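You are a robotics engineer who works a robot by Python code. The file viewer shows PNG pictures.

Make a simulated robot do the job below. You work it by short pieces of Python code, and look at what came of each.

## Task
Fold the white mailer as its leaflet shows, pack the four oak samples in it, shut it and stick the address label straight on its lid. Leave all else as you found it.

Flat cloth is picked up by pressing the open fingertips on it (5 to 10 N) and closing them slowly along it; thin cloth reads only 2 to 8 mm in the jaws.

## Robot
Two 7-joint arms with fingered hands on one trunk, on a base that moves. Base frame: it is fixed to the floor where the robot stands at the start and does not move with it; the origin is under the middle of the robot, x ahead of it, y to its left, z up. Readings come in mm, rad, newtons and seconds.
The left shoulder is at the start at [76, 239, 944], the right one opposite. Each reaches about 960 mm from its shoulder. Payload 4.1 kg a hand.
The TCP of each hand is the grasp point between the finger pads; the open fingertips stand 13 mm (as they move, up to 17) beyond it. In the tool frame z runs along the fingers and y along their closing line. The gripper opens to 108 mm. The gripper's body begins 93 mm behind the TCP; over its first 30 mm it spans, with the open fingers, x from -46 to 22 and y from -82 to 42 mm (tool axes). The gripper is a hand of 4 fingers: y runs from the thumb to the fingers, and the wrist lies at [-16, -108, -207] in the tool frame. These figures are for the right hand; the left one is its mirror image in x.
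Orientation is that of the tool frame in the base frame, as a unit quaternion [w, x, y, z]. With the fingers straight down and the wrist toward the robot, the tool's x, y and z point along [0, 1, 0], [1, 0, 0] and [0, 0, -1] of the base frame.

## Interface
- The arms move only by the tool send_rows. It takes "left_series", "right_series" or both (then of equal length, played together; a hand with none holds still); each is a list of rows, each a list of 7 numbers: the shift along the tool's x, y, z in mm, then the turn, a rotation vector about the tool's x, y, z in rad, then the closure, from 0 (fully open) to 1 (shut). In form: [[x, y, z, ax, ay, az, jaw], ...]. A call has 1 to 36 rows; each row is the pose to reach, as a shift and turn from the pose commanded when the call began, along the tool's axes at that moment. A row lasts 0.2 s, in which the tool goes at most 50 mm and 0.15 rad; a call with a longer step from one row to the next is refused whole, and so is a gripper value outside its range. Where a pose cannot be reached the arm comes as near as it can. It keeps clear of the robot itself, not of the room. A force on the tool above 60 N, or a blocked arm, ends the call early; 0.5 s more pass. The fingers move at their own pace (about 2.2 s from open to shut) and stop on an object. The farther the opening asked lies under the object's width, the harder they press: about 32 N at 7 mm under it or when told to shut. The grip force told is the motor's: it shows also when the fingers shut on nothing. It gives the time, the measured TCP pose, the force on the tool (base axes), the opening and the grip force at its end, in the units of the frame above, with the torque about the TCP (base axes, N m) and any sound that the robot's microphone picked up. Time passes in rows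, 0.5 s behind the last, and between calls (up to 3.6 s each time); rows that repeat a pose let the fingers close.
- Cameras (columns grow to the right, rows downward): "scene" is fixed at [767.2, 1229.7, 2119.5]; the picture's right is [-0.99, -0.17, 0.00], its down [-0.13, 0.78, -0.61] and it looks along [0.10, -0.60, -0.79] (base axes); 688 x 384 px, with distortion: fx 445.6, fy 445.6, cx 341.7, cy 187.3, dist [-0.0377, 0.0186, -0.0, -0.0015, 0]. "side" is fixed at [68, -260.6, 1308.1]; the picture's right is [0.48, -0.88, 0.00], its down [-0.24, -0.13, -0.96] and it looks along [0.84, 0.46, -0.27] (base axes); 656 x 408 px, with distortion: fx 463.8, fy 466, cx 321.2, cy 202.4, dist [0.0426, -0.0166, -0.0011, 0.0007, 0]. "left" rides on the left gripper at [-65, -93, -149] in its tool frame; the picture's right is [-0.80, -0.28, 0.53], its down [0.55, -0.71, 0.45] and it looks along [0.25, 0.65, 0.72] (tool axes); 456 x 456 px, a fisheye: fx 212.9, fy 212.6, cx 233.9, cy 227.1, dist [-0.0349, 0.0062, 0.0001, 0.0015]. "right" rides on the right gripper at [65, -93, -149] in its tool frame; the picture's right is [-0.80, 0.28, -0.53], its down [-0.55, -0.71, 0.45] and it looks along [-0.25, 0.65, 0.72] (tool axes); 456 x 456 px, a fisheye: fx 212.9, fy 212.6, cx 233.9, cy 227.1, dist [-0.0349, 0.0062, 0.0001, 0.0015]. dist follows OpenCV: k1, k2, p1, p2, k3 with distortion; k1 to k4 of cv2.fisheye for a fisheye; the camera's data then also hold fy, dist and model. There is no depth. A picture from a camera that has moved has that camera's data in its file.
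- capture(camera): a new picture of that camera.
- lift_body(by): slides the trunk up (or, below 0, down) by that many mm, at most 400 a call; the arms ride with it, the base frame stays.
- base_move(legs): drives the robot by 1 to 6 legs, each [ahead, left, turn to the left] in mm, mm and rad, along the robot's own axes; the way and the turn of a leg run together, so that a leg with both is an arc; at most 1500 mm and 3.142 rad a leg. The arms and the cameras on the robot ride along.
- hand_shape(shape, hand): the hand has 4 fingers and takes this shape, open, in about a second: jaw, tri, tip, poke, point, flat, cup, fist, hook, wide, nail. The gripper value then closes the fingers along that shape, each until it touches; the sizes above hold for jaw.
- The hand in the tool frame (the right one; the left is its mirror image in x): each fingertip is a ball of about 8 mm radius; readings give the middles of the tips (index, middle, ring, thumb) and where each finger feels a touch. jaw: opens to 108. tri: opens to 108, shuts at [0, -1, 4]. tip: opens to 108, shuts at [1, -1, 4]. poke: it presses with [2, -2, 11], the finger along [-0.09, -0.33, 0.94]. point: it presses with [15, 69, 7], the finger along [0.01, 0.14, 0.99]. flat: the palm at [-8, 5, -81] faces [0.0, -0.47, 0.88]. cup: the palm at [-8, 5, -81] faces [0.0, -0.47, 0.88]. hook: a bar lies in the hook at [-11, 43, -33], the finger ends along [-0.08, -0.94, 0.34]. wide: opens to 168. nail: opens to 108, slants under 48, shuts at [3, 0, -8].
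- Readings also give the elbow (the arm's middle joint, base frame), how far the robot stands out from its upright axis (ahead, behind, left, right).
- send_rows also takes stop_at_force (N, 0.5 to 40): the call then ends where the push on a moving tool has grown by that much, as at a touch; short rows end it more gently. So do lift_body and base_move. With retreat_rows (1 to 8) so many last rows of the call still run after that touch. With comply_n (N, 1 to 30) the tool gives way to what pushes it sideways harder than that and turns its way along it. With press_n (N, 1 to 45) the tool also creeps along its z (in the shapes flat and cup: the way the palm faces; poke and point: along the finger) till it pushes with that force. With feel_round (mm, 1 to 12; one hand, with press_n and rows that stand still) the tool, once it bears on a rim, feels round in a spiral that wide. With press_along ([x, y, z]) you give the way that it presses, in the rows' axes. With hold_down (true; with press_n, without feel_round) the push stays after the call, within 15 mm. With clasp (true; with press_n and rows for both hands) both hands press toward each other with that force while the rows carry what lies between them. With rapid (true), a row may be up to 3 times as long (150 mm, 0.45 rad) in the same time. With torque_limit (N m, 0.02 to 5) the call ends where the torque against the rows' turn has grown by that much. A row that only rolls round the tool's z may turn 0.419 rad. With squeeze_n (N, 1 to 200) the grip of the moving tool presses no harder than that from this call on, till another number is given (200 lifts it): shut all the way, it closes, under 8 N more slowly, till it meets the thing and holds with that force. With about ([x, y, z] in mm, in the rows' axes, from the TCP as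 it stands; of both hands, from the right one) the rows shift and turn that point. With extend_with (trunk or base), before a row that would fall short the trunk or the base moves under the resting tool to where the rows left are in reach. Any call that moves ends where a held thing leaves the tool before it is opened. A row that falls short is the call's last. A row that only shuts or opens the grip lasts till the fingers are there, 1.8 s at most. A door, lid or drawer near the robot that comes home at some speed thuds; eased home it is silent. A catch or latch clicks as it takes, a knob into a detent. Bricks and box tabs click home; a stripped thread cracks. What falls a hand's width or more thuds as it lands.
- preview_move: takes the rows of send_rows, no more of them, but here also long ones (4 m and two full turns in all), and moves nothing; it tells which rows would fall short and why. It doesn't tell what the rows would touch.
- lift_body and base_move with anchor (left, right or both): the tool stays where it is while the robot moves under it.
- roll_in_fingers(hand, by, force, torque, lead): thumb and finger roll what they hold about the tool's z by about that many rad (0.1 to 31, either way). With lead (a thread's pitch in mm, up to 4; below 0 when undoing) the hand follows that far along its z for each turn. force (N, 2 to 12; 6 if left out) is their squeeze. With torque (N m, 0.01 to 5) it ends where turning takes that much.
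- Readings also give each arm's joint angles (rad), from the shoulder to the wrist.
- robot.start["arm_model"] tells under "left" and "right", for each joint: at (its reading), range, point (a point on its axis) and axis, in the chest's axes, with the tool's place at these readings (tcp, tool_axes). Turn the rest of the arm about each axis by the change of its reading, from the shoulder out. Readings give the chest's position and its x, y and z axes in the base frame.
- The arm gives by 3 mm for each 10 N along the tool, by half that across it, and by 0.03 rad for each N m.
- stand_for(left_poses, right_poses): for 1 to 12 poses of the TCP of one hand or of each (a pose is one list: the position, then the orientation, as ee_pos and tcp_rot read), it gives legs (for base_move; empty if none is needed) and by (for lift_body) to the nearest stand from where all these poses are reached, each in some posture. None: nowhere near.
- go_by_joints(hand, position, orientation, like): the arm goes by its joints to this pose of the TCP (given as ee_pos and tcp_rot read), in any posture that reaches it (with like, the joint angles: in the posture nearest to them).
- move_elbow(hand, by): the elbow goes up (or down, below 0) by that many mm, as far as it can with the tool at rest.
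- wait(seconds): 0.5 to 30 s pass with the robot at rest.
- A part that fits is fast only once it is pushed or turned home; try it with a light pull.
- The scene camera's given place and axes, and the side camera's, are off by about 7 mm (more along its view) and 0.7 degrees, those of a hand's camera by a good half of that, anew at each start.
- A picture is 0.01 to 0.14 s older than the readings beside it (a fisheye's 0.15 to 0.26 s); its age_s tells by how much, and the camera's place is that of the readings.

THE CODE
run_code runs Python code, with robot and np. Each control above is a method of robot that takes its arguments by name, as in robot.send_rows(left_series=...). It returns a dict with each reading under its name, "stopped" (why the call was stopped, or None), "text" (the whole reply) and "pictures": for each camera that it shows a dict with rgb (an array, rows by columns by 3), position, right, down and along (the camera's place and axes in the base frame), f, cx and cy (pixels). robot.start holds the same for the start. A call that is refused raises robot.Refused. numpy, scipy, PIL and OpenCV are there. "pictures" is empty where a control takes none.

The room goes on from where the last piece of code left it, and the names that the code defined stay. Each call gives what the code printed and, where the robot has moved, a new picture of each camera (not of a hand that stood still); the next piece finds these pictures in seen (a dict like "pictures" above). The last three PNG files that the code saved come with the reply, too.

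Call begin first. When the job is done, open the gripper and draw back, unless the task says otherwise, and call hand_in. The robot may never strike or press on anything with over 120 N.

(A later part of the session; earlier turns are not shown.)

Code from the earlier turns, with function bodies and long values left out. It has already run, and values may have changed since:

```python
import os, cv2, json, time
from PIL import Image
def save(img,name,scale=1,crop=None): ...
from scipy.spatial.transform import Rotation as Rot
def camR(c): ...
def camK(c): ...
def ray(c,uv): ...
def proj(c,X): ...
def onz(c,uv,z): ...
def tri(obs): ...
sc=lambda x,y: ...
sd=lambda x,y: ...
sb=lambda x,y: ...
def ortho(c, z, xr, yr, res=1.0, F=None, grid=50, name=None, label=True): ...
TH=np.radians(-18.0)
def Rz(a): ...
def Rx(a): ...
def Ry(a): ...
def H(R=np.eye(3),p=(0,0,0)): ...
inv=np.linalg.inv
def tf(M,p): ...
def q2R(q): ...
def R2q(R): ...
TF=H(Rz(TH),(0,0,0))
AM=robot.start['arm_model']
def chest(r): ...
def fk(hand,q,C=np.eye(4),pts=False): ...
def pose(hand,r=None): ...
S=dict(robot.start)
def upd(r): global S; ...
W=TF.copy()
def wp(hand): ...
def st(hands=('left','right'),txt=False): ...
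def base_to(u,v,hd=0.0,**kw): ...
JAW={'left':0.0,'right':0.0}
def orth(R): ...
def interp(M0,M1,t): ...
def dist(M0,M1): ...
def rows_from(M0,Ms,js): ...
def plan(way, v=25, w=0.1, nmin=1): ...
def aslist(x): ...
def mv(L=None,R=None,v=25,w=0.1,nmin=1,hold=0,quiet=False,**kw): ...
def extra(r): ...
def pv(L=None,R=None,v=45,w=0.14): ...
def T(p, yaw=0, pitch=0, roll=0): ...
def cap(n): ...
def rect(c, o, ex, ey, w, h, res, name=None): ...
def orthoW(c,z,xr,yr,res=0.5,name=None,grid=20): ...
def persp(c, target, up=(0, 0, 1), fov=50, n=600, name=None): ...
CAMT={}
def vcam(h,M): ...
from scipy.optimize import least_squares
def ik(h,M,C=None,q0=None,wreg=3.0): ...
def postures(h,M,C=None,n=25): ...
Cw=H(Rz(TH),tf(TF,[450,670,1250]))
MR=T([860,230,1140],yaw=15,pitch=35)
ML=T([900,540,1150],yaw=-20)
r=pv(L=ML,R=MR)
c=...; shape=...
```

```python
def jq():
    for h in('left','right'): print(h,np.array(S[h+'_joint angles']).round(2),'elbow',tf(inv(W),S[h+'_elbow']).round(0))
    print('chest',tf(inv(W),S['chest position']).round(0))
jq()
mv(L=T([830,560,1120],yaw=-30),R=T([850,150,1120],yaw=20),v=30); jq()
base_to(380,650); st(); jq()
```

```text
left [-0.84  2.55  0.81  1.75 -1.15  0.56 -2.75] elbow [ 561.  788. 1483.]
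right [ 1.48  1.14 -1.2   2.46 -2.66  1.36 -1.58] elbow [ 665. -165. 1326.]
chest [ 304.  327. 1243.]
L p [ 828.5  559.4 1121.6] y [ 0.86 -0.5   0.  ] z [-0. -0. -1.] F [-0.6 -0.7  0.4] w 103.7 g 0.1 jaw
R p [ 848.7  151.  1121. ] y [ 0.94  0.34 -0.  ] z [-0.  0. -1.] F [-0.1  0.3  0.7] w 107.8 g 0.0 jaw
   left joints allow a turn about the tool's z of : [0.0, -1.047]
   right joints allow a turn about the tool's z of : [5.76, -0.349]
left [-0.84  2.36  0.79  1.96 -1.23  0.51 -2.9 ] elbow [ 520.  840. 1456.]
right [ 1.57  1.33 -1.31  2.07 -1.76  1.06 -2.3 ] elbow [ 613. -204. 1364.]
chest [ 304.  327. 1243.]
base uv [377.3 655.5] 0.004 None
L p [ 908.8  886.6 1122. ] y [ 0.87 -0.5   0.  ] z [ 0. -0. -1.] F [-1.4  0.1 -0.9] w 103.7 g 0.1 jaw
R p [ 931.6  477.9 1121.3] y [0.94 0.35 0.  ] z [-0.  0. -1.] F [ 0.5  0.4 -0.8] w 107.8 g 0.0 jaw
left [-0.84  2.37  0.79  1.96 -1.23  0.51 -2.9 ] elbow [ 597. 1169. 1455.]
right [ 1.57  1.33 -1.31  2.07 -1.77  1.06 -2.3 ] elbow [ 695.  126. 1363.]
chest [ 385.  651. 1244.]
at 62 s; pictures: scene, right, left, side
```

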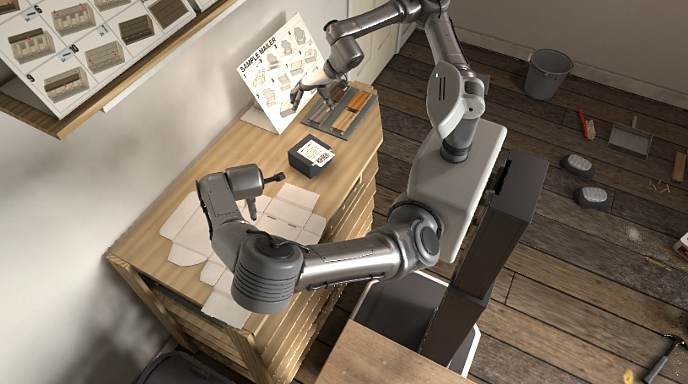

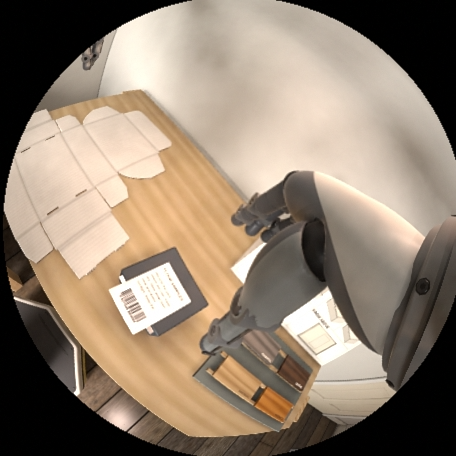

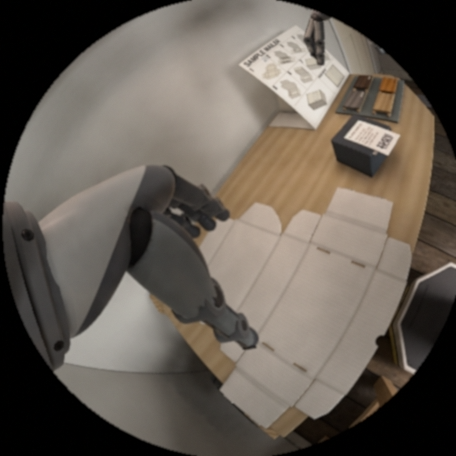

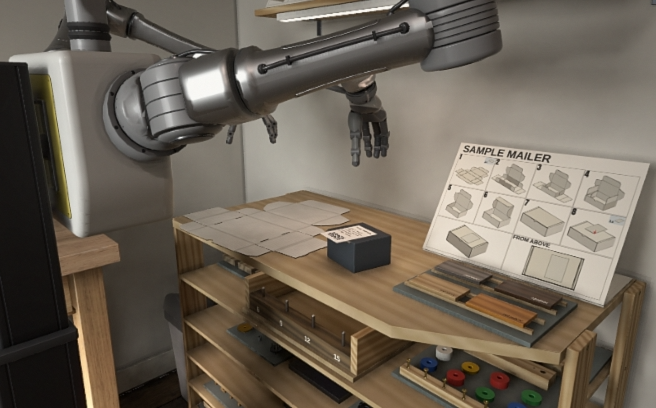

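```python
ML=T([880,1130,1120],yaw=-60)
o=postures('left',ML,n=40)
print()
for M in [T([900,950,900],yaw=-30),T([900,950,900],yaw=-90),T([900,1050,900],yaw=-90,pitch=45),T([780,880,900],yaw=0,pitch=45),T([780,880,900],yaw=-30,pitch=60)]:
    postures('left',M); print()
```

```text
left [ 1.1   1.85 -1.32  1.62 -0.65  1.07  1.86] margin 0.72 elbow [ 508. 1255. 1358.]
left [ 0.2   1.53  0.14  1.9   2.03 -1.37 -0.63] margin 0.62 elbow [ 509. 1270. 1243.]
left [ 1.13  1.87 -1.1   1.9   2.35 -1.04 -0.87] margin 0.52 elbow [ 501. 1252. 1371.]
left [-0.5   2.16 -0.    1.62 -0.2   0.93  1.55] margin 0.4 elbow [ 521. 1215. 1433.]
left [2.13 0.5  2.23 1.94 1.32 1.63 0.31] margin 0.33 elbow [ 794.  926. 1476.]
left [-0.87  2.03  0.52  1.55 -0.44  1.    1.73] margin 0.28 elbow [ 511. 1238. 1391.]
left [ 2.03  0.47  2.22  1.54 -1.69 -1.75 -2.46] margin 0.26 elbow [ 814.  922. 1443.]

left [ 1.27  1.46 -1.72  1.98 -2.02  0.41 -2.58] margin 0.42 elbow [ 645. 1226. 1303.]
left [ 0.16  0.48  0.25  1.98 -2.32  1.62  2.74] margin 0.26 elbow [ 545. 1071.  918.]
left [ 0.65  1.43 -1.17  2.28  0.63 -0.69  0.85] margin 0.23 elbow [ 587. 1251. 1211.]
left [ 0.19  1.03 -0.42  2.28  0.81 -1.15  0.38] margin 0.23 elbow [ 537. 1210. 1048.]
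left [ 1.67 -0.26  2.18  2.01 -0.79 -1.63 -2.07] margin 0.14 elbow [ 812.  707. 1227.]
left [ 1.67 -0.29  2.47  2.27  2.5   1.66  0.74] margin 0.09 elbow [ 804.  695. 1217.]

left [ 0.97  1.34 -1.42  1.63 -0.87  0.87  1.63] margin 0.88 elbow [ 654. 1223. 1230.]
left [ 0.52  1.17 -0.59  1.98  1.75 -1.2  -0.9 ] margin 0.53 elbow [ 614. 1221. 1127.]
left [ 1.63 -0.11  2.2   1.58 -1.27 -1.85 -2.78] margin 0.16 elbow [ 835.  760. 1230.]
left [ 1.73 -0.06  2.41  1.98  1.72  1.74 -0.06] margin 0.15 elbow [ 838.  763. 1266.]

left [ 0.66  1.2  -1.35  1.03 -0.02  1.57  0.83] margin 0.44 elbow [ 628. 1218. 1138.]
left [ 0.33  0.87  0.02  1.2   2.27 -1.78 -1.51] margin 0.23 elbow [ 592. 1176. 1027.]
left [ 1.18  1.15 -2.05  0.93 -2.72 -1.66 -2.34] margin 0.14 elbow [ 718. 1179. 1224.]

left [-0.47  0.67 -0.63  2.28 -1.23 -0.72  1.53] margin 0.23 elbow [ 297. 1103.  962.]
left [-0.68  0.13 -0.38  2.34 -0.72 -0.3   0.65] margin 0.18 elbow [226. 907. 929.]

left [-0.57  0.2   0.01  2.02 -1.    0.66  1.23] margin 0.49 elbow [259. 951. 914.]
left [ 0.41  1.32 -1.61  2.02 -1.76 -1.17  2.6 ] margin 0.4 elbow [ 548. 1248. 1139.]
left [-0.58  0.53 -0.31  2.15 -0.26  0.33  0.55] margin 0.37 elbow [ 257. 1062.  957.]
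left [-0.57  0.66 -0.39  2.25  0.25  0.26  0.08] margin 0.26 elbow [ 266. 1101.  978.]
left [-0.61  0.21  0.14  2.39  1.76 -0.63 -1.33] margin 0.13 elbow [246. 957. 922.]
left [-0.48  0.91 -0.24  2.12 -2.71 -0.37 -2.91] margin 0.09 elbow [ 323. 1182. 1027.]
left [ 2.94  2.55  2.17  2.28  1.27  0.8  -0.77] margin 0.02 elbow [ 419. 1224. 1123.]
at 62 s; pictures: none, as the robot has not moved
```

```python
def jpath(h,q1,n=12):
    q0=np.array(S[h+'_joint angles'])
    for t in np.linspace(0,1,n):
        F,ps,_=fk(h,q0+(q1-q0)*t,chest(S),True); F=inv(W)@F; ps=tf(inv(W),ps)
        print(round(t,2),'tcp',F[:3,3].round(0),'wrist',ps[5].round(0),'elbow',ps[3].round(0))
qL=ik('left',ML,q0=[0.6,1.6,-0.4,1.9,2.1,-1.2,-0.7])[0]; print(qL); jpath('left',qL,7)
MR=T([880,560,1150],yaw=30)
o=postures('right',MR,n=30)
qR=ik('right',MR,q0=[1.0,1.2,-0.8,2.1,1.2,-1.1,0.0])[0]; print(qR); jpath('right',qR,7)
```

```text
[ 0.194  1.552  0.13   1.895  2.045 -1.35  -0.637]
0.0 tcp [ 907.  885. 1124.] wrist [ 820.  953. 1331.] elbow [ 599. 1165. 1460.]
0.17 tcp [ 958.  847. 1288.] wrist [ 816.  998. 1398.] elbow [ 551. 1194. 1453.]
0.33 tcp [1016.  952. 1455.] wrist [ 810. 1063. 1446.] elbow [ 512. 1220. 1429.]
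0.5 tcp [1033. 1150. 1497.] wrist [ 802. 1139. 1462.] elbow [ 485. 1242. 1392.]
0.67 tcp [1010. 1291. 1379.] wrist [ 801. 1205. 1439.] elbow [ 475. 1259. 1346.]
0.83 tcp [ 961. 1269. 1207.] wrist [ 814. 1241. 1387.] elbow [ 483. 1269. 1297.]
1.0 tcp [ 880. 1130. 1120.] wrist [ 840. 1232. 1327.] elbow [ 508. 1271. 1249.]
right [ 1.71  1.19 -1.33  2.14 -1.72  1.09 -2.22] margin 0.37 elbow [ 736.  167. 1392.]
[ 1.517  1.183 -1.213  2.493  1.17  -1.243  1.27 ]
0.0 tcp [ 929.  476. 1125.] wrist [ 833.  422. 1331.] elbow [ 697.  121. 1363.]
0.17 tcp [ 837.  625. 1212.] wrist [ 806.  443. 1355.] elbow [ 705.  126. 1360.]
0.33 tcp [ 824.  684. 1348.] wrist [ 792.  454. 1379.] elbow [ 712.  131. 1357.]
0.5 tcp [ 891.  673. 1416.] wrist [ 791.  462. 1395.] elbow [ 720.  136. 1354.]
0.67 tcp [ 959.  637. 1371.] wrist [ 798.  470. 1398.] elbow [ 727.  142. 1350.]
0.83 tcp [ 961.  600. 1260.] wrist [ 805.  479. 1386.] elbow [ 734.  147. 1346.]
1.0 tcp [ 893.  557. 1153.] wrist [ 805.  490. 1359.] elbow [ 741.  153. 1342.]
at 62 s; pictures: none, as the robot has not moved
```

```python
def gj(h,M,like=None):
    Mb=W@M; kw={} if like is None else {'like':[float(x) for x in like]}
    r=upd(robot.go_by_joints(hand=h,position=[float(x) for x in Mb[:3,3]],orientation=R2q(Mb[:3,:3]),**kw)); st([h]); extra(r); return r
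ML=T([840,1130,1120],yaw=-60)
qL=ik('left',ML,q0=[0.6,1.6,-0.4,1.9,2.1,-1.2,-0.7])[0]
try: gj('left',ML,qL)
except robot.Refused as e: print('refused',e)
jq()
```

```text
L p [ 839.9 1129.7 1120.2] y [ 0.5  -0.87  0.  ] z [ 0. -0. -1.] F [-0.2 -0.2  0.6] w 103.7 g 0.1 jaw
left [ 0.95  1.99 -0.96  2.    2.42 -0.99 -0.92] elbow [ 458. 1247. 1390.]
right [ 1.57  1.33 -1.31  2.06 -1.77  1.06 -2.3 ] elbow [ 694.  123. 1364.]
chest [ 384.  654. 1242.]
at 67 s; pictures: scene, left, side
```

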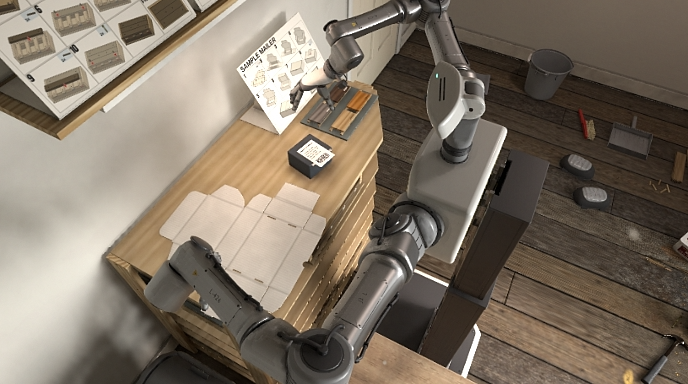

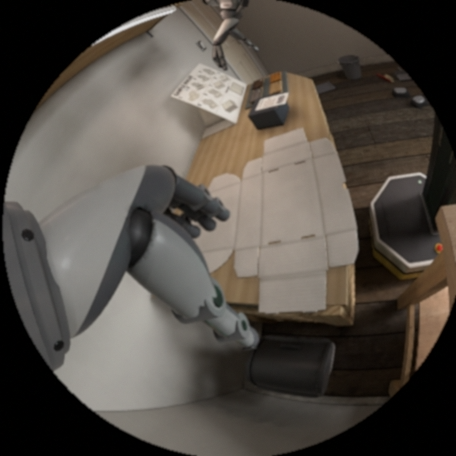

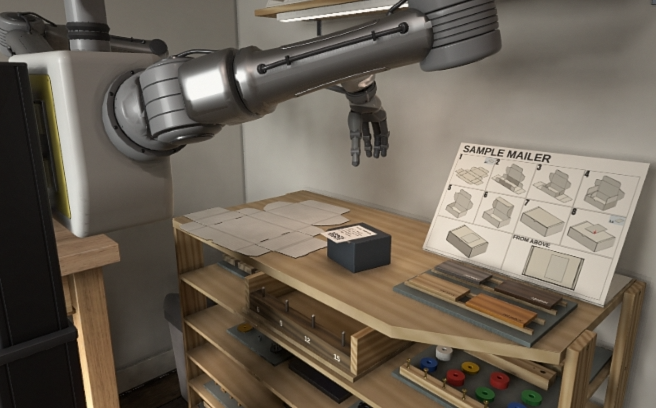

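```python
VIEWS=[]
def view(h):
    robot.wait(seconds=0.5); c=cap(h); c=dict(c); c['name']=h; VIEWS.append(c); return c
view('left')
mv(L=T([860,1080,1000],yaw=-30,pitch=-10),v=35); view('left')
mv(L=T([840,1200,1050],yaw=-70,pitch=10),v=35); view('left')
for M in [T([950,700,1050],yaw=15,pitch=-10),T([900,800,1000],yaw=45,pitch=-10),T([1020,760,1000],yaw=30,pitch=-5),T([830,800,980],yaw=20,pitch=10)]:
    mv(R=M,v=35); view('right')
for n in('scene','side'):
    c=dict(robot.start['pictures'][n]); c['name']=n; VIEWS.append(c)
orthoW(VIEWS[3],858,(720,1320),(560,1180),0.5,'a.png',grid=50)
orthoW(VIEWS[6],858,(720,1320),(560,1180),0.5,'b.png',grid=50)
jq()
```

```text
L p [ 860.7 1081.5 1001.2] y [ 0.85 -0.49 -0.18] z [-0.16  0.09 -0.98] F [-0.4  0.1 -0.2] w 103.7 g 0.0 jaw
   left joints allow a turn about the tool's z of : [3.491, -2.443]
L p [ 839.2 1200.6 1049.1] y [ 0.33 -0.93  0.18] z [ 0.07 -0.17 -0.98] F [ 0.4 -0.3  0.5] w 103.7 g 0.0 jaw
   left joints allow a turn about the tool's z of : [2.269, -1.047]
R p [ 949.5  695.4 1050. ] y [ 0.95  0.26 -0.17] z [-0.17 -0.04 -0.99] F [-0.6  0.1 -0.5] w 107.8 g 0.1 jaw
   right joints allow a turn about the tool's z of : [6.283, -0.698]
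  off target right 4.6 0.004
R p [900.6 803.5 999.5] y [ 0.7   0.69 -0.18] z [-0.12 -0.13 -0.98] F [-0.6  0.1 -0.2] w 107.8 g 0.2 jaw
   right joints allow a turn about the tool's z of : [2.443, -0.349]
  off target right 3.6 0.007
R p [1017.7  761.9  999.6] y [ 0.86  0.5  -0.09] z [-0.08 -0.04 -1.  ] F [0.2 0.8 0.2] w 107.8 g 0.0 jaw
   right joints allow a turn about the tool's z of : [2.094, -0.349]
  off target right 3.0 0.01
R p [831. 798. 980.] y [0.92 0.34 0.18] z [ 0.17  0.06 -0.98] F [0.9 0.1 0.8] w 107.8 g 0.1 jaw
   right joints allow a turn about the tool's z of : [5.585, -1.222]
left [ 0.76  1.88 -1.    1.64  2.73 -1.16 -1.54] elbow [ 490. 1256. 1353.]
right [ 1.61  0.3  -1.45  2.04 -2.44  1.54 -1.36] elbow [ 854.  453. 1275.]
chest [ 385.  656. 1242.]
at 81 s; pictures: scene, right, left, side, a.png, b.png
```

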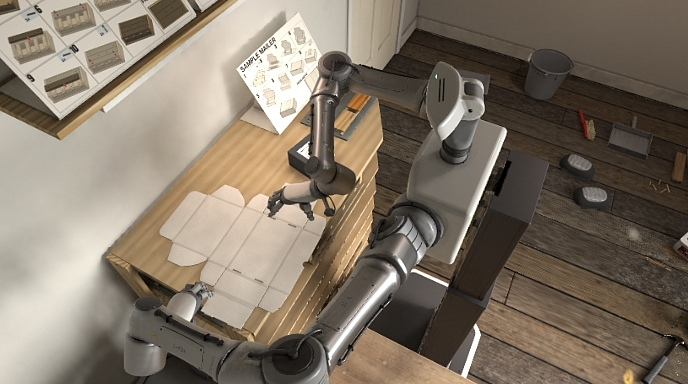

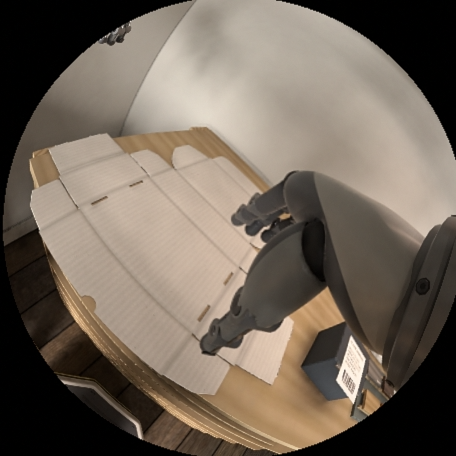

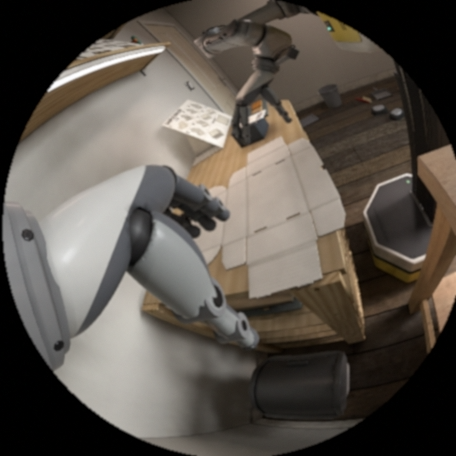

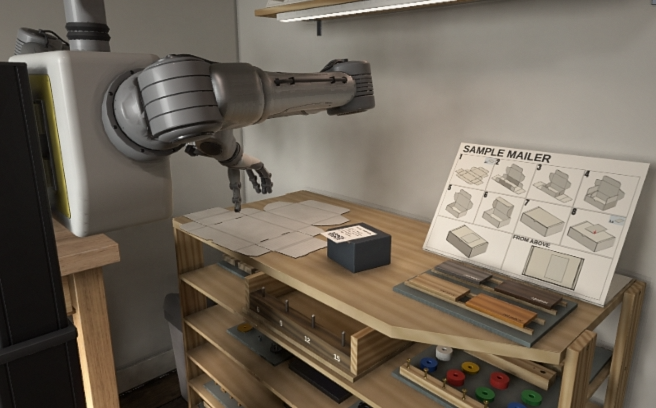

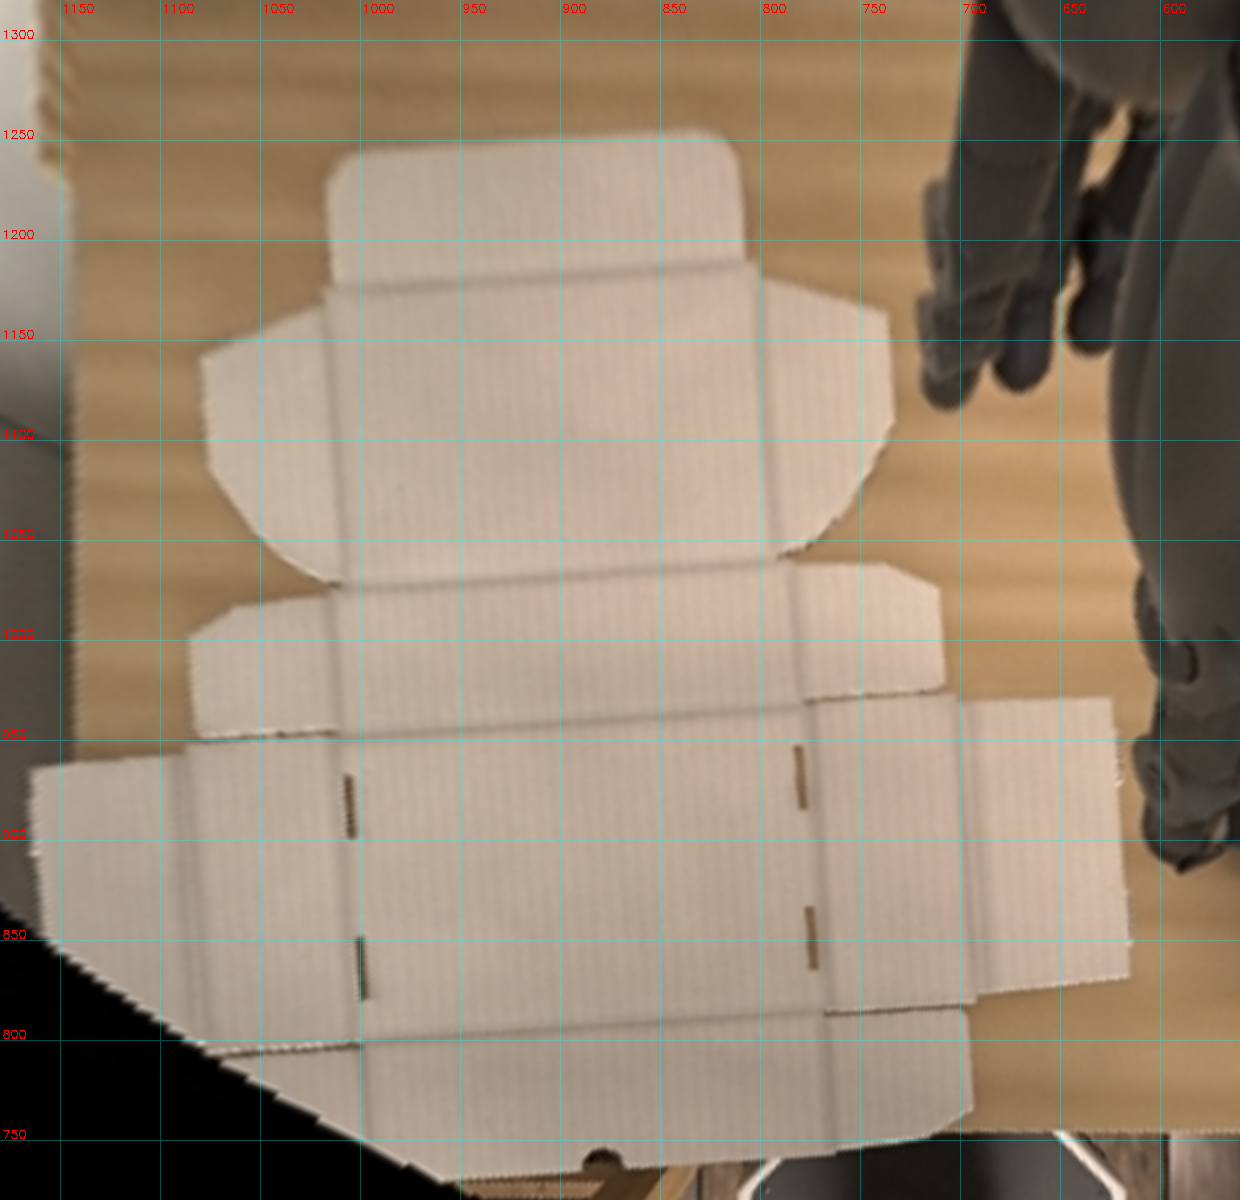

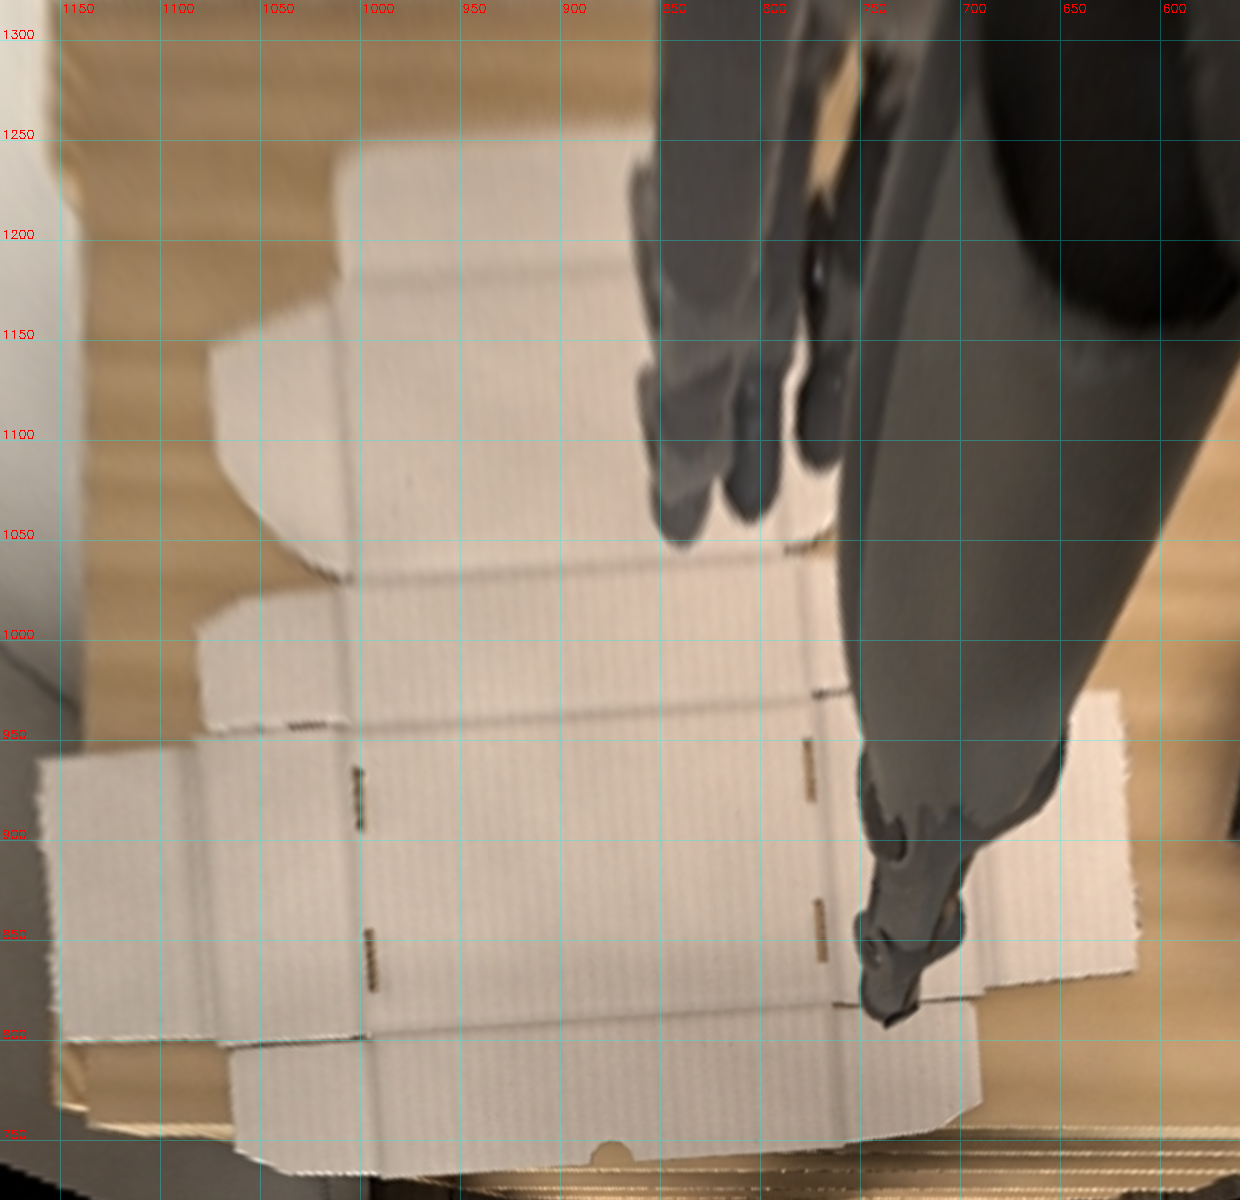

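```python
xr=(700,1320); yr=(560,1200); res=0.5
feat_px=[(349,806),(362,968),(801,777),(812,938),(602,1160),(202,358),(888,316),(894,422),(208,466),(340,165),(728,143),(189,637),(940,590),(1112,699),(1129,977),(31,769),(972,1108),(335,586),(783,560),(335,292),(748,264),(190,745),(955,694),(970,1005)]
feat=np.array([[1320-r*0.5,1180-c*0.5] for c,r in feat_px])
def gimg(c,sig=1.5):
    im=ortho(c,858,xr,yr,res,F=W,grid=0).astype(np.float32)
    g=np.log(im[...,2]+8); return cv2.GaussianBlur(g,(0,0),sig)
ref=gimg(VIEWS[3],2.5); OBS=[]
for vi,c in enumerate(VIEWS):
    g=gimg(c); n=0
    for fi,(u,v) in enumerate(feat):
        r0=int(round((xr[1]-u)/res)); c0=int(round((yr[1]-v)/res)); hw=44 if fi<4 else 30; sr=36
        if min(r0,c0)-hw-sr<0 or r0+hw+sr>=g.shape[0] or c0+hw+sr>=g.shape[1]: continue
        m=cv2.matchTemplate(g[r0-hw-sr:r0+hw+sr+1,c0-hw-sr:c0+hw+sr+1],ref[r0-hw:r0+hw+1,c0-hw:c0+hw+1],cv2.TM_CCOEFF_NORMED)
        _,mx,_,(x,y)=cv2.minMaxLoc(m)
        if mx>0.8 and 0<x<2*sr and 0<y<2*sr:
            p=[u-(y-sr)*res,v-(x-sr)*res,858]; OBS.append((vi,fi,proj(c,tf(W,p))[0])); n+=1
    print(vi,c['name'],n)
names=['left','right','scene','side']
def corr(c,x):
    c=dict(c); R=camR(c); c['position']=np.array(c['position'])+R@x[:3]; R=R@Rot.from_rotvec(x[3:6]).as_matrix()
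    c.update(right=R[:,0],down=R[:,1],along=R[:,2]); return c
def resid(x,zfix=None):
    cs=[corr(c,x[6*names.index(c['name']):][:6]) for c in VIEWS]
    Pn=tf(W,np.c_[x[25:].reshape(-1,2),np.full(len(feat),x[24])])
    pr=[proj(c,Pn) for c in cs]
    r=np.concatenate([(pr[vi][fi]-uv)/0.6 for vi,fi,uv in OBS])
    sg=np.r_[[3]*3,[.005]*3,[3]*3,[.005]*3,[6]*3,[.01]*3,[6]*3,[.01]*3]
    return np.r_[r,x[:24]/sg,[] if zfix is None else [(x[24]-zfix)/0.2]]
x0=np.r_[np.zeros(24),858,feat.ravel()]
sol=least_squares(resid,x0,loss='soft_l1',x_scale='jac'); x=sol.x
print(x[:24].reshape(4,6),x[24],np.median(np.abs(sol.fun[:2*len(OBS)]))*0.6)
CAL={n:x[6*i:6*i+6] for i,n in enumerate(names)}
fp=x[25:].reshape(-1,2); print(fp[:5])
ctr=fp[:4].mean(0); d=(fp[0]+fp[1]-fp[2]-fp[3]); yaw=np.arctan2(d[1],d[0])-np.pi/2; print(ctr,np.degrees(yaw))
```

```text
0 left 3
1 left 6
2 left 1
3 right 24
4 right 17
5 right 20
6 right 18
7 scene 7
8 side 21
[[ 8.802  0.566  7.568  0.    -0.013  0.001]
 [ 5.495 -1.263  9.704 -0.002  0.001 -0.003]
 [-0.652 -0.837  5.563  0.     0.004 -0.016]
 [ 2.481 -0.834 11.701  0.003 -0.003 -0.002]] 863.8967817930989 0.18946678600295289
[[924.016 991.167]
 [845.615 984.99 ]
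 [938.555 773.393]
 [860.613 767.883]
 [752.87  869.71 ]]
[892.2   879.358] 3.885484206860343
at 81 s; pictures: none, as the robot has not moved
```

```python
def tips(h): return tf(wp(h),np.array(S[h+'_fingertips']))
def force(h): return np.array(S[h+'_force'])@W[:3,:3]
def rel(h,d=(0,0,0),R=None,about=None):
    M=wp(h).copy()
    if R is not None:
        a=M[:3,3].copy() if about is None else np.array(about,float)
        M=H(np.eye(3),a)@H(R)@H(np.eye(3),-a)@M
    M[:3,3]+=d; return M
def mv1(h,M,**kw): return mv(**{('L' if h=='left' else 'R'):M},**kw)
def wait(s=0.5): return upd(robot.wait(seconds=s))
shape('right','poke'); wait(1.5); print(S['right_fingertips'])
for p in ([900,850],[1060,680]):
    mv(R=rel('right',(0,0,950-wp('right')[2,3])),v=30,quiet=True)
    mv(R=T([*p,950],yaw=40),v=35,quiet=True)
    mv(R=T([*p,888],yaw=40),v=20,quiet=True)
    r=mv(R=T([*p,858],yaw=40),v=1.5,stop_at_force=2.5); wait(0.5); st(['right']); print(tips('right')[0],S['right_fingertips'][0])
    mv(R=rel('right',(0,0,30)),v=15,quiet=True)
print(r['text'])
```

```text
[[2.0, 1.6, 2.4], [-8.3, -4.6, -50.4], [-27.0, -6.8, -59.8], [5.6, -3.4, -43.7]]
R p [897.8 851.2 875.4] y [0.77 0.64 0.  ] z [-0.  0. -1.] F [ 0.6 -1.   0.5] w 0.0 g 0.0 poke
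STOPPED: stopped in row 11 (right hand): the force on the tool changed by as much as was asked; the commanded pose now lies on the row's line, as far along as the tool got
   right_touch : [[5.7, 4.3, 12.2], None, None, None]
   right joints allow a turn about the tool's z of : [2.094, -0.524]
   stopped in row 11 (right hand) : the force on the tool changed by as much as was asked; the commanded pose now lies on the row's line, as far along as the tool got
  off target right 17.6 0.003
R p [897.6 851.  875.4] y [0.77 0.64 0.  ] z [-0.  0. -1.] F [-0.2 -0.1  0.4] w 0.0 g 0.0 poke
[897.584 853.608 873.006] [2.0, 1.6, 2.4]
R p [1058.3  680.9  873. ] y [0.77 0.64 0.  ] z [ 0.  0. -1.] F [-0.6 -0.4  0.8] w 0.0 g 0.1 poke
STOPPED: stopped in row 13 (right hand): the force on the tool changed by as much as was asked; the commanded pose now lies on the row's line, as far along as the tool got
   right_touch : [[5.5, 4.3, 12.0], None, None, None]
   right joints allow a turn about the tool's z of : [2.269, 0.0]
   stopped in row 13 (right hand) : the force on the tool changed by as much as was asked; the commanded pose now lies on the row's line, as far along as the tool got
  off target right 15.1 0.002
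R p [1058.3  680.9  873. ] y [0.77 0.64 0.  ] z [ 0.  0. -1.] F [-0.3 -0.3  0.9] w 0.0 g 0.1 poke
[1058.241  683.422  870.605] [2.0, 1.6, 2.4]
clock: 98.3
left_ee_pos: [1168.7, 880.5, 1048.7]
left_tcp_rot: [0.089, 0.996, 0.015, 0.003]
left_force: [-0.1, 0.7, 0.6]
left_moment: [0.03, 0.01, 0.0]
left_width: 103.7
left_grip_force: 0.0
left_shape: jaw
left_fingertips: [[-9.1, 62.1, 3.4], [9.9, 61.6, 3.6], [27.8, 62.1, 0.0], [7.2, -60.7, 1.5]]
left_joint angles: [0.761, 1.878, -1.002, 1.632, 2.728, -1.161, -1.545]
left_elbow: [854.0, 1043.1, 1352.7]
right_ee_pos: [1216.9, 320.5, 873.0]
right_tcp_rot: [0.0, 0.559, 0.829, 0.001]
right_force: [-0.7, -0.2, 0.8]
right_moment: [0.01, 0.02, -0.01]
right_width: 0.0
right_grip_force: 0.1
right_shape: poke
right_fingertips: [[2.0, 1.6, 2.4], [-8.3, -4.6, -50.4], [-27.0, -6.8, -59.8], [5.6, -3.4, -43.7]]
right_touch: [[5.5, 4.3, 12.0], -, -, -]
right_joint angles: [1.389, 0.581, -1.585, 1.297, -1.868, 0.6, -2.648]
right_elbow: [899.7, 48.1, 1219.2]
right joints allow a turn about the tool's z of: [2.269, 0.0]
trunk travel left (down, up): [-749.0, 191.0]
robot x, y, heading: [561.3, 506.8, -0.31]
stands out: [739.0, 289.0, 745.0, 405.0]
chest position: [569.0, 503.7, 1242.6]
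chest axes: [[0.9517, -0.3069, -0.0038], [0.3069, 0.9517, -0.0021], [0.0043, 0.0008, 1.0]]
stopped in row 13 (right hand): the force on the tool changed by as much as was asked; the commanded pose now lies on the row's line, as far along as the tool got
at 100 s; pictures: scene, right, side
```

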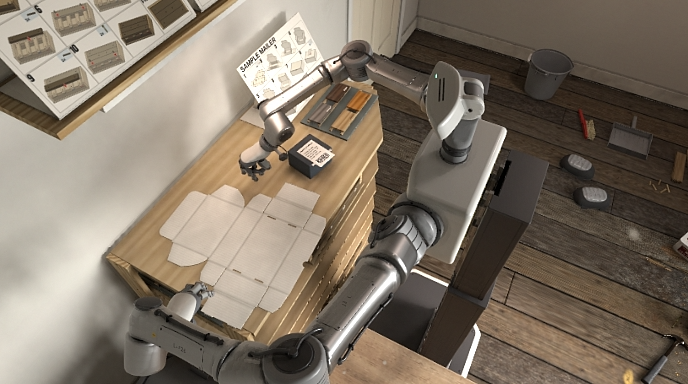

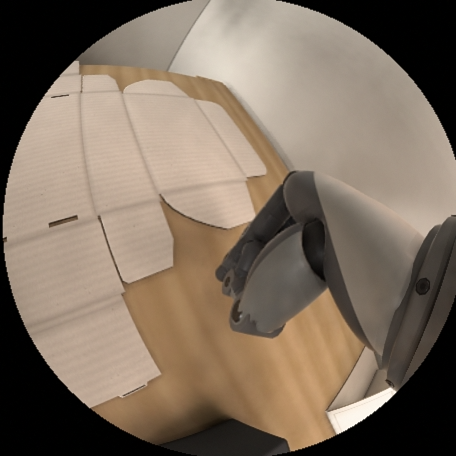

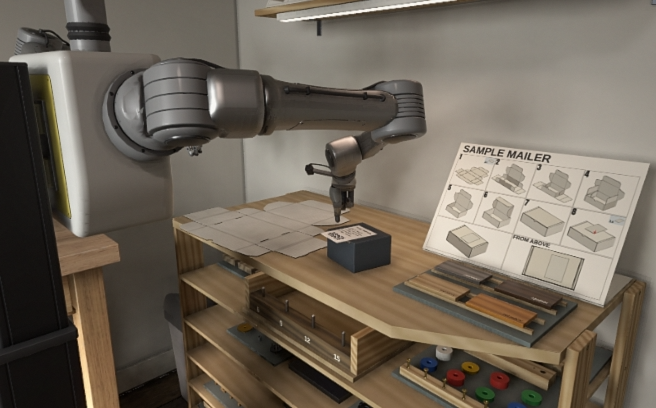

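```python
ZT=861.0
sol=least_squares(lambda x:resid(x,863.2),x,loss='soft_l1',x_scale='jac'); x=sol.x
print(x[:24].reshape(4,6),x[24])
CAL={n:x[6*i:6*i+6].copy() for i,n in enumerate(names)}
fp=x[25:].reshape(-1,2); ctr=fp[:4].mean(0); d=(fp[0]+fp[1]-fp[2]-fp[3]); yaw=np.arctan2(d[1],d[0])-np.pi/2; print(ctr,np.degrees(yaw))
def cc(c,n=None):
    n=n or c['name']; c=corr(c,CAL[n]); c['name']=n; return c
def cam(n): return cc(cap(n),n)
BX=H(Rz(yaw),[*ctr,ZT])   # box frame in W
ortho(cc(VIEWS[3]),2.2,(-160,380),(-290,290),0.4,F=W@BX,grid=20,name='a.png')
ortho(cc(VIEWS[6]),2.2,(-160,120),(-290,290),0.4,F=W@BX,grid=20,name='b.png')
ortho(cam('right'),2.2,(-100,380),(-290,0),0.35,F=W@BX,grid=20,name='c.png')
```

```text
[[ 9.137  0.518  8.288  0.    -0.013  0.001]
 [ 5.208 -0.81  10.292 -0.002  0.001 -0.003]
 [-0.671 -0.798  5.894 -0.     0.004 -0.015]
 [ 2.151 -0.358 11.854  0.003 -0.002 -0.002]] 863.2157627377658
[892.285 879.164] 3.8529503782849965
at 100 s; pictures: a.png, b.png, c.png
```

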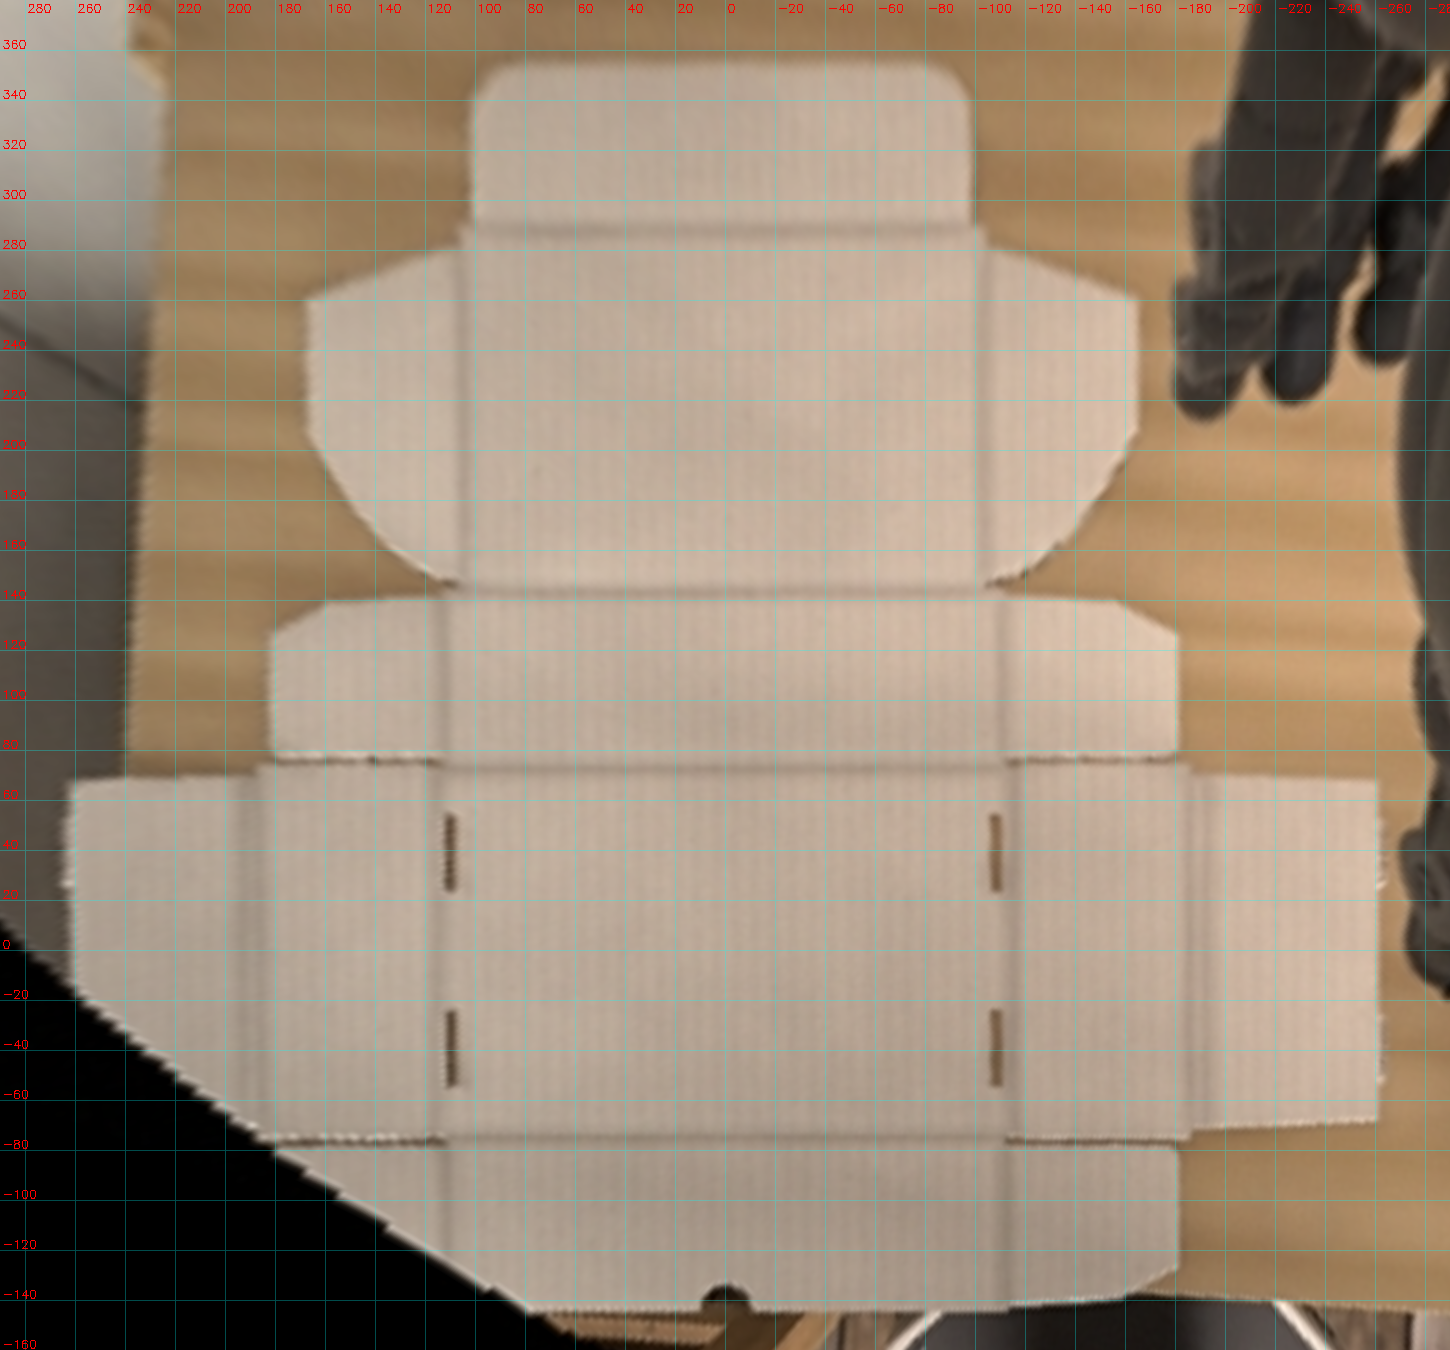

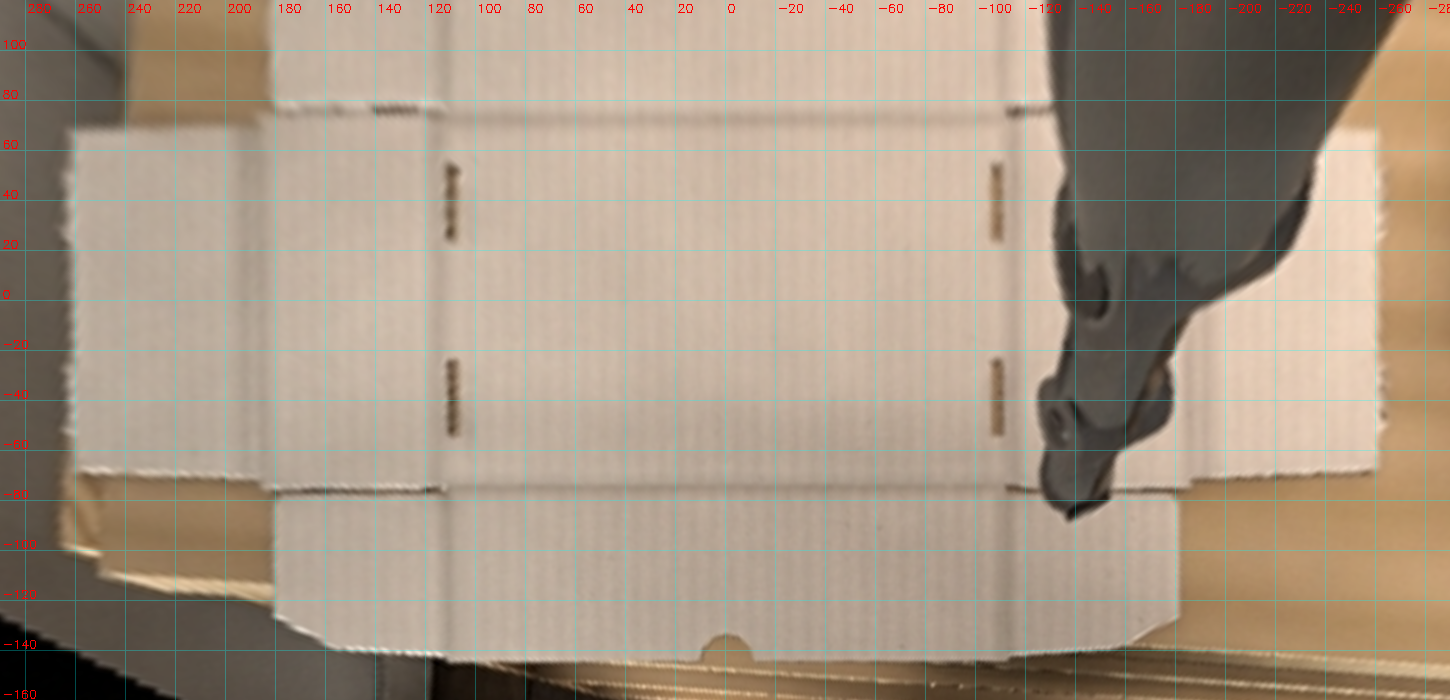

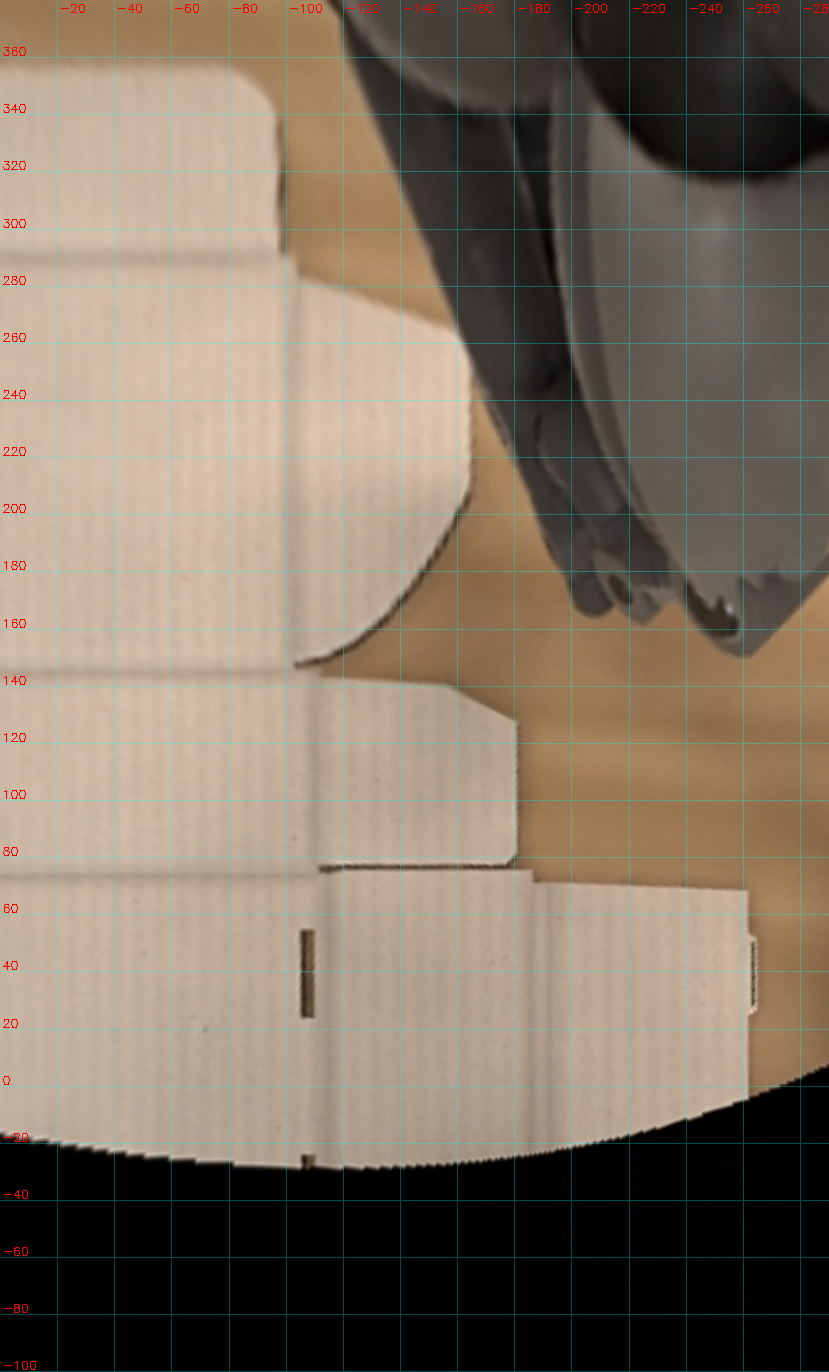

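```python
HZ=1.1 # mid-plane height
def panels(A,BXm=None):
    BXm=BX if BXm is None else BXm
    a=lambda k:np.radians(A.get(k,0.0)); out={}
    B0=BXm@H(p=(0,0,HZ)); P3=lambda L:np.c_[np.array(L,float),np.zeros(len(L))]
    out['base']=(B0,P3([(-74,-116),(73.5,-116),(73.5,116),(-74,116)]))
    # each child frame: x away from the hinge, y along the hinge, z inner normal
    def child(Pm,p,heading,ang): return Pm@H(Rz(heading),(*p,0))@H(Ry(-ang))
    Fm=child(B0,(-74,0),np.pi,a('F')); out['F']=(Fm,P3([(0,-112),(70,-112),(70,-10),(63,-7),(60,0),(63,7),(70,10),(70,112),(0,112)]))
    Km=child(B0,(73.5,0),0,a('K')); out['K']=(Km,P3([(0,-112),(70.5,-112),(70.5,112),(0,112)]))
    ear=[(0,3.5),(66,3.5),(69.5,7),(69.5,53),(46,66),(0,68.5)]
    for nm,Pm,sg in(('eFR',Fm,1),('eFL',Fm,-1),('eKL',Km,1),('eKR',Km,-1)):
        out[nm]=(child(Pm,(0,112*sg),sg*np.pi/2,a(nm)),P3([(x,-sg*y) for x,y in ear]))
    Lm=child(Km,(70.5,0),0,a('lid')); out['lid']=(Lm,P3([(0,-104),(144.5,-104),(144.5,104),(0,104)]))
    out['tuck']=(child(Lm,(144.5,0),0,a('tuck')),P3([(0,-100),(50,-99),(61,-93),(66.5,-82),(66.5,82),(61,93),(50,99),(0,100)]))
    wing=[(0,3),(14,7),(30,19),(44,35),(62,64),(62,118),(0,138)]
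    for nm,sg in(('wL',1),('wR',-1)):
        out[nm]=(child(Lm,(0,104*sg),sg*np.pi/2,a(nm)),P3([(x,-sg*y) for x,y in wing]))
    for s,sg in(('L',1),('R',-1)):
        O=child(B0,(0,116*sg),sg*np.pi/2,a('o'+s)); out['o'+s]=(O,P3([(0,-75.5),(70,-75.5),(70,75.5),(0,75.5)]))
        Sx=child(O,(70,0),0,a('s'+s)); out['s'+s]=(Sx,P3([(0,-71.5),(7,-71),(7,71),(0,71.5)]))
        out['i'+s]=(child(Sx,(7,0),0,a('i'+s)),P3([(0,-71),(68.5,-68),(68.5,-52),(71,-51),(71,-27),(68.5,-26),(68.5,26),(71,27),(71,51),(68.5,52),(68.5,68),(0,71)]))
    return out
ANG={}
def polyline(Pn,step=4):
    o=[]
    for i in range(len(Pn)):
        a,b=Pn[i],Pn[(i+1)%len(Pn)]; n=max(2,int(np.linalg.norm(b-a)/step)); o.append(np.linspace(a,b,n))
    return np.vstack(o)
def overlay(c,A=None,BXm=None,scale=1,only=None,pts=None,col=(0,255,0)):
    im=np.ascontiguousarray(c['rgb']).copy()
    if scale!=1: im=cv2.resize(im,None,fx=scale,fy=scale,interpolation=cv2.INTER_CUBIC)
    for k,(M,Pn) in panels(ANG if A is None else A,BXm).items():
        if only is not None and k not in only: continue
        X=tf(W@M,polyline(Pn)); ok=((X-c['position'])@c['along'])>5
        uv=(proj(c,X)+.5)*scale-.5
        for p in uv[ok]:
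            if abs(p).max()<5000: cv2.circle(im,(int(round(p[0])),int(round(p[1]))),0,col,-1)
    if pts is not None:
        for p in (proj(c,tf(W,pts))+.5)*scale-.5: cv2.circle(im,(int(round(p[0])),int(round(p[1]))),3,(255,0,0),1)
    return im
def B(p): return tf(BX,p)
def byaw(): return np.degrees(np.arctan2(BX[1,0],BX[0,0]))
mv(R=rel('right',(0,0,70)),v=30,quiet=True)
mv(R=T([892,860,970],yaw=75),v=35); shape('right','jaw'); wait(1.5); print(S['right_fingertips']); jq()
M0=T([892,860,884],yaw=75+3.85,pitch=-1); M1=T([835,880,884],yaw=75,pitch=-1)
pv(R=[M0,M1])
Image.fromarray(overlay(cam('right'),scale=2.5)).save('a.png')
```

```text
R p [891.2 860.5 969.1] y [ 0.26  0.97 -0.  ] z [-0. -0. -1.] F [ 0.6  0.5 -0.2] w 0.0 g 0.0 poke
   right joints allow a turn about the tool's z of : [2.967, 0.0]
[[9.3, 56.2, 4.7], [-9.9, 61.8, 4.1], [-28.2, 61.6, -0.2], [-6.7, -61.1, 2.2]]
left [ 0.76  1.88 -1.    1.64  2.73 -1.16 -1.54] elbow [ 490. 1256. 1353.]
right [ 1.54  0.36 -1.48  1.47 -1.65  0.72 -3.  ] elbow [ 855.  424. 1251.]
chest [ 385.  656. 1243.]
right hand would fall short: row 1, 2 (row 1: joint 7 at its end (1 is at the shoulder); short by 32.0 mm and 0.035 rad; another posture of the arm reaches the last pose; with extend_with the robot looks for a place from which the rows are in reach)
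right fingertips at the last pose, as now bent (base frame): [[1092.0, 631.0, 878.0], [1110.0, 625.0, 879.0], [1125.0, 615.0, 883.0], [1041.0, 524.0, 883.0]]
at 105 s; pictures: scene, right, side, a.png
```

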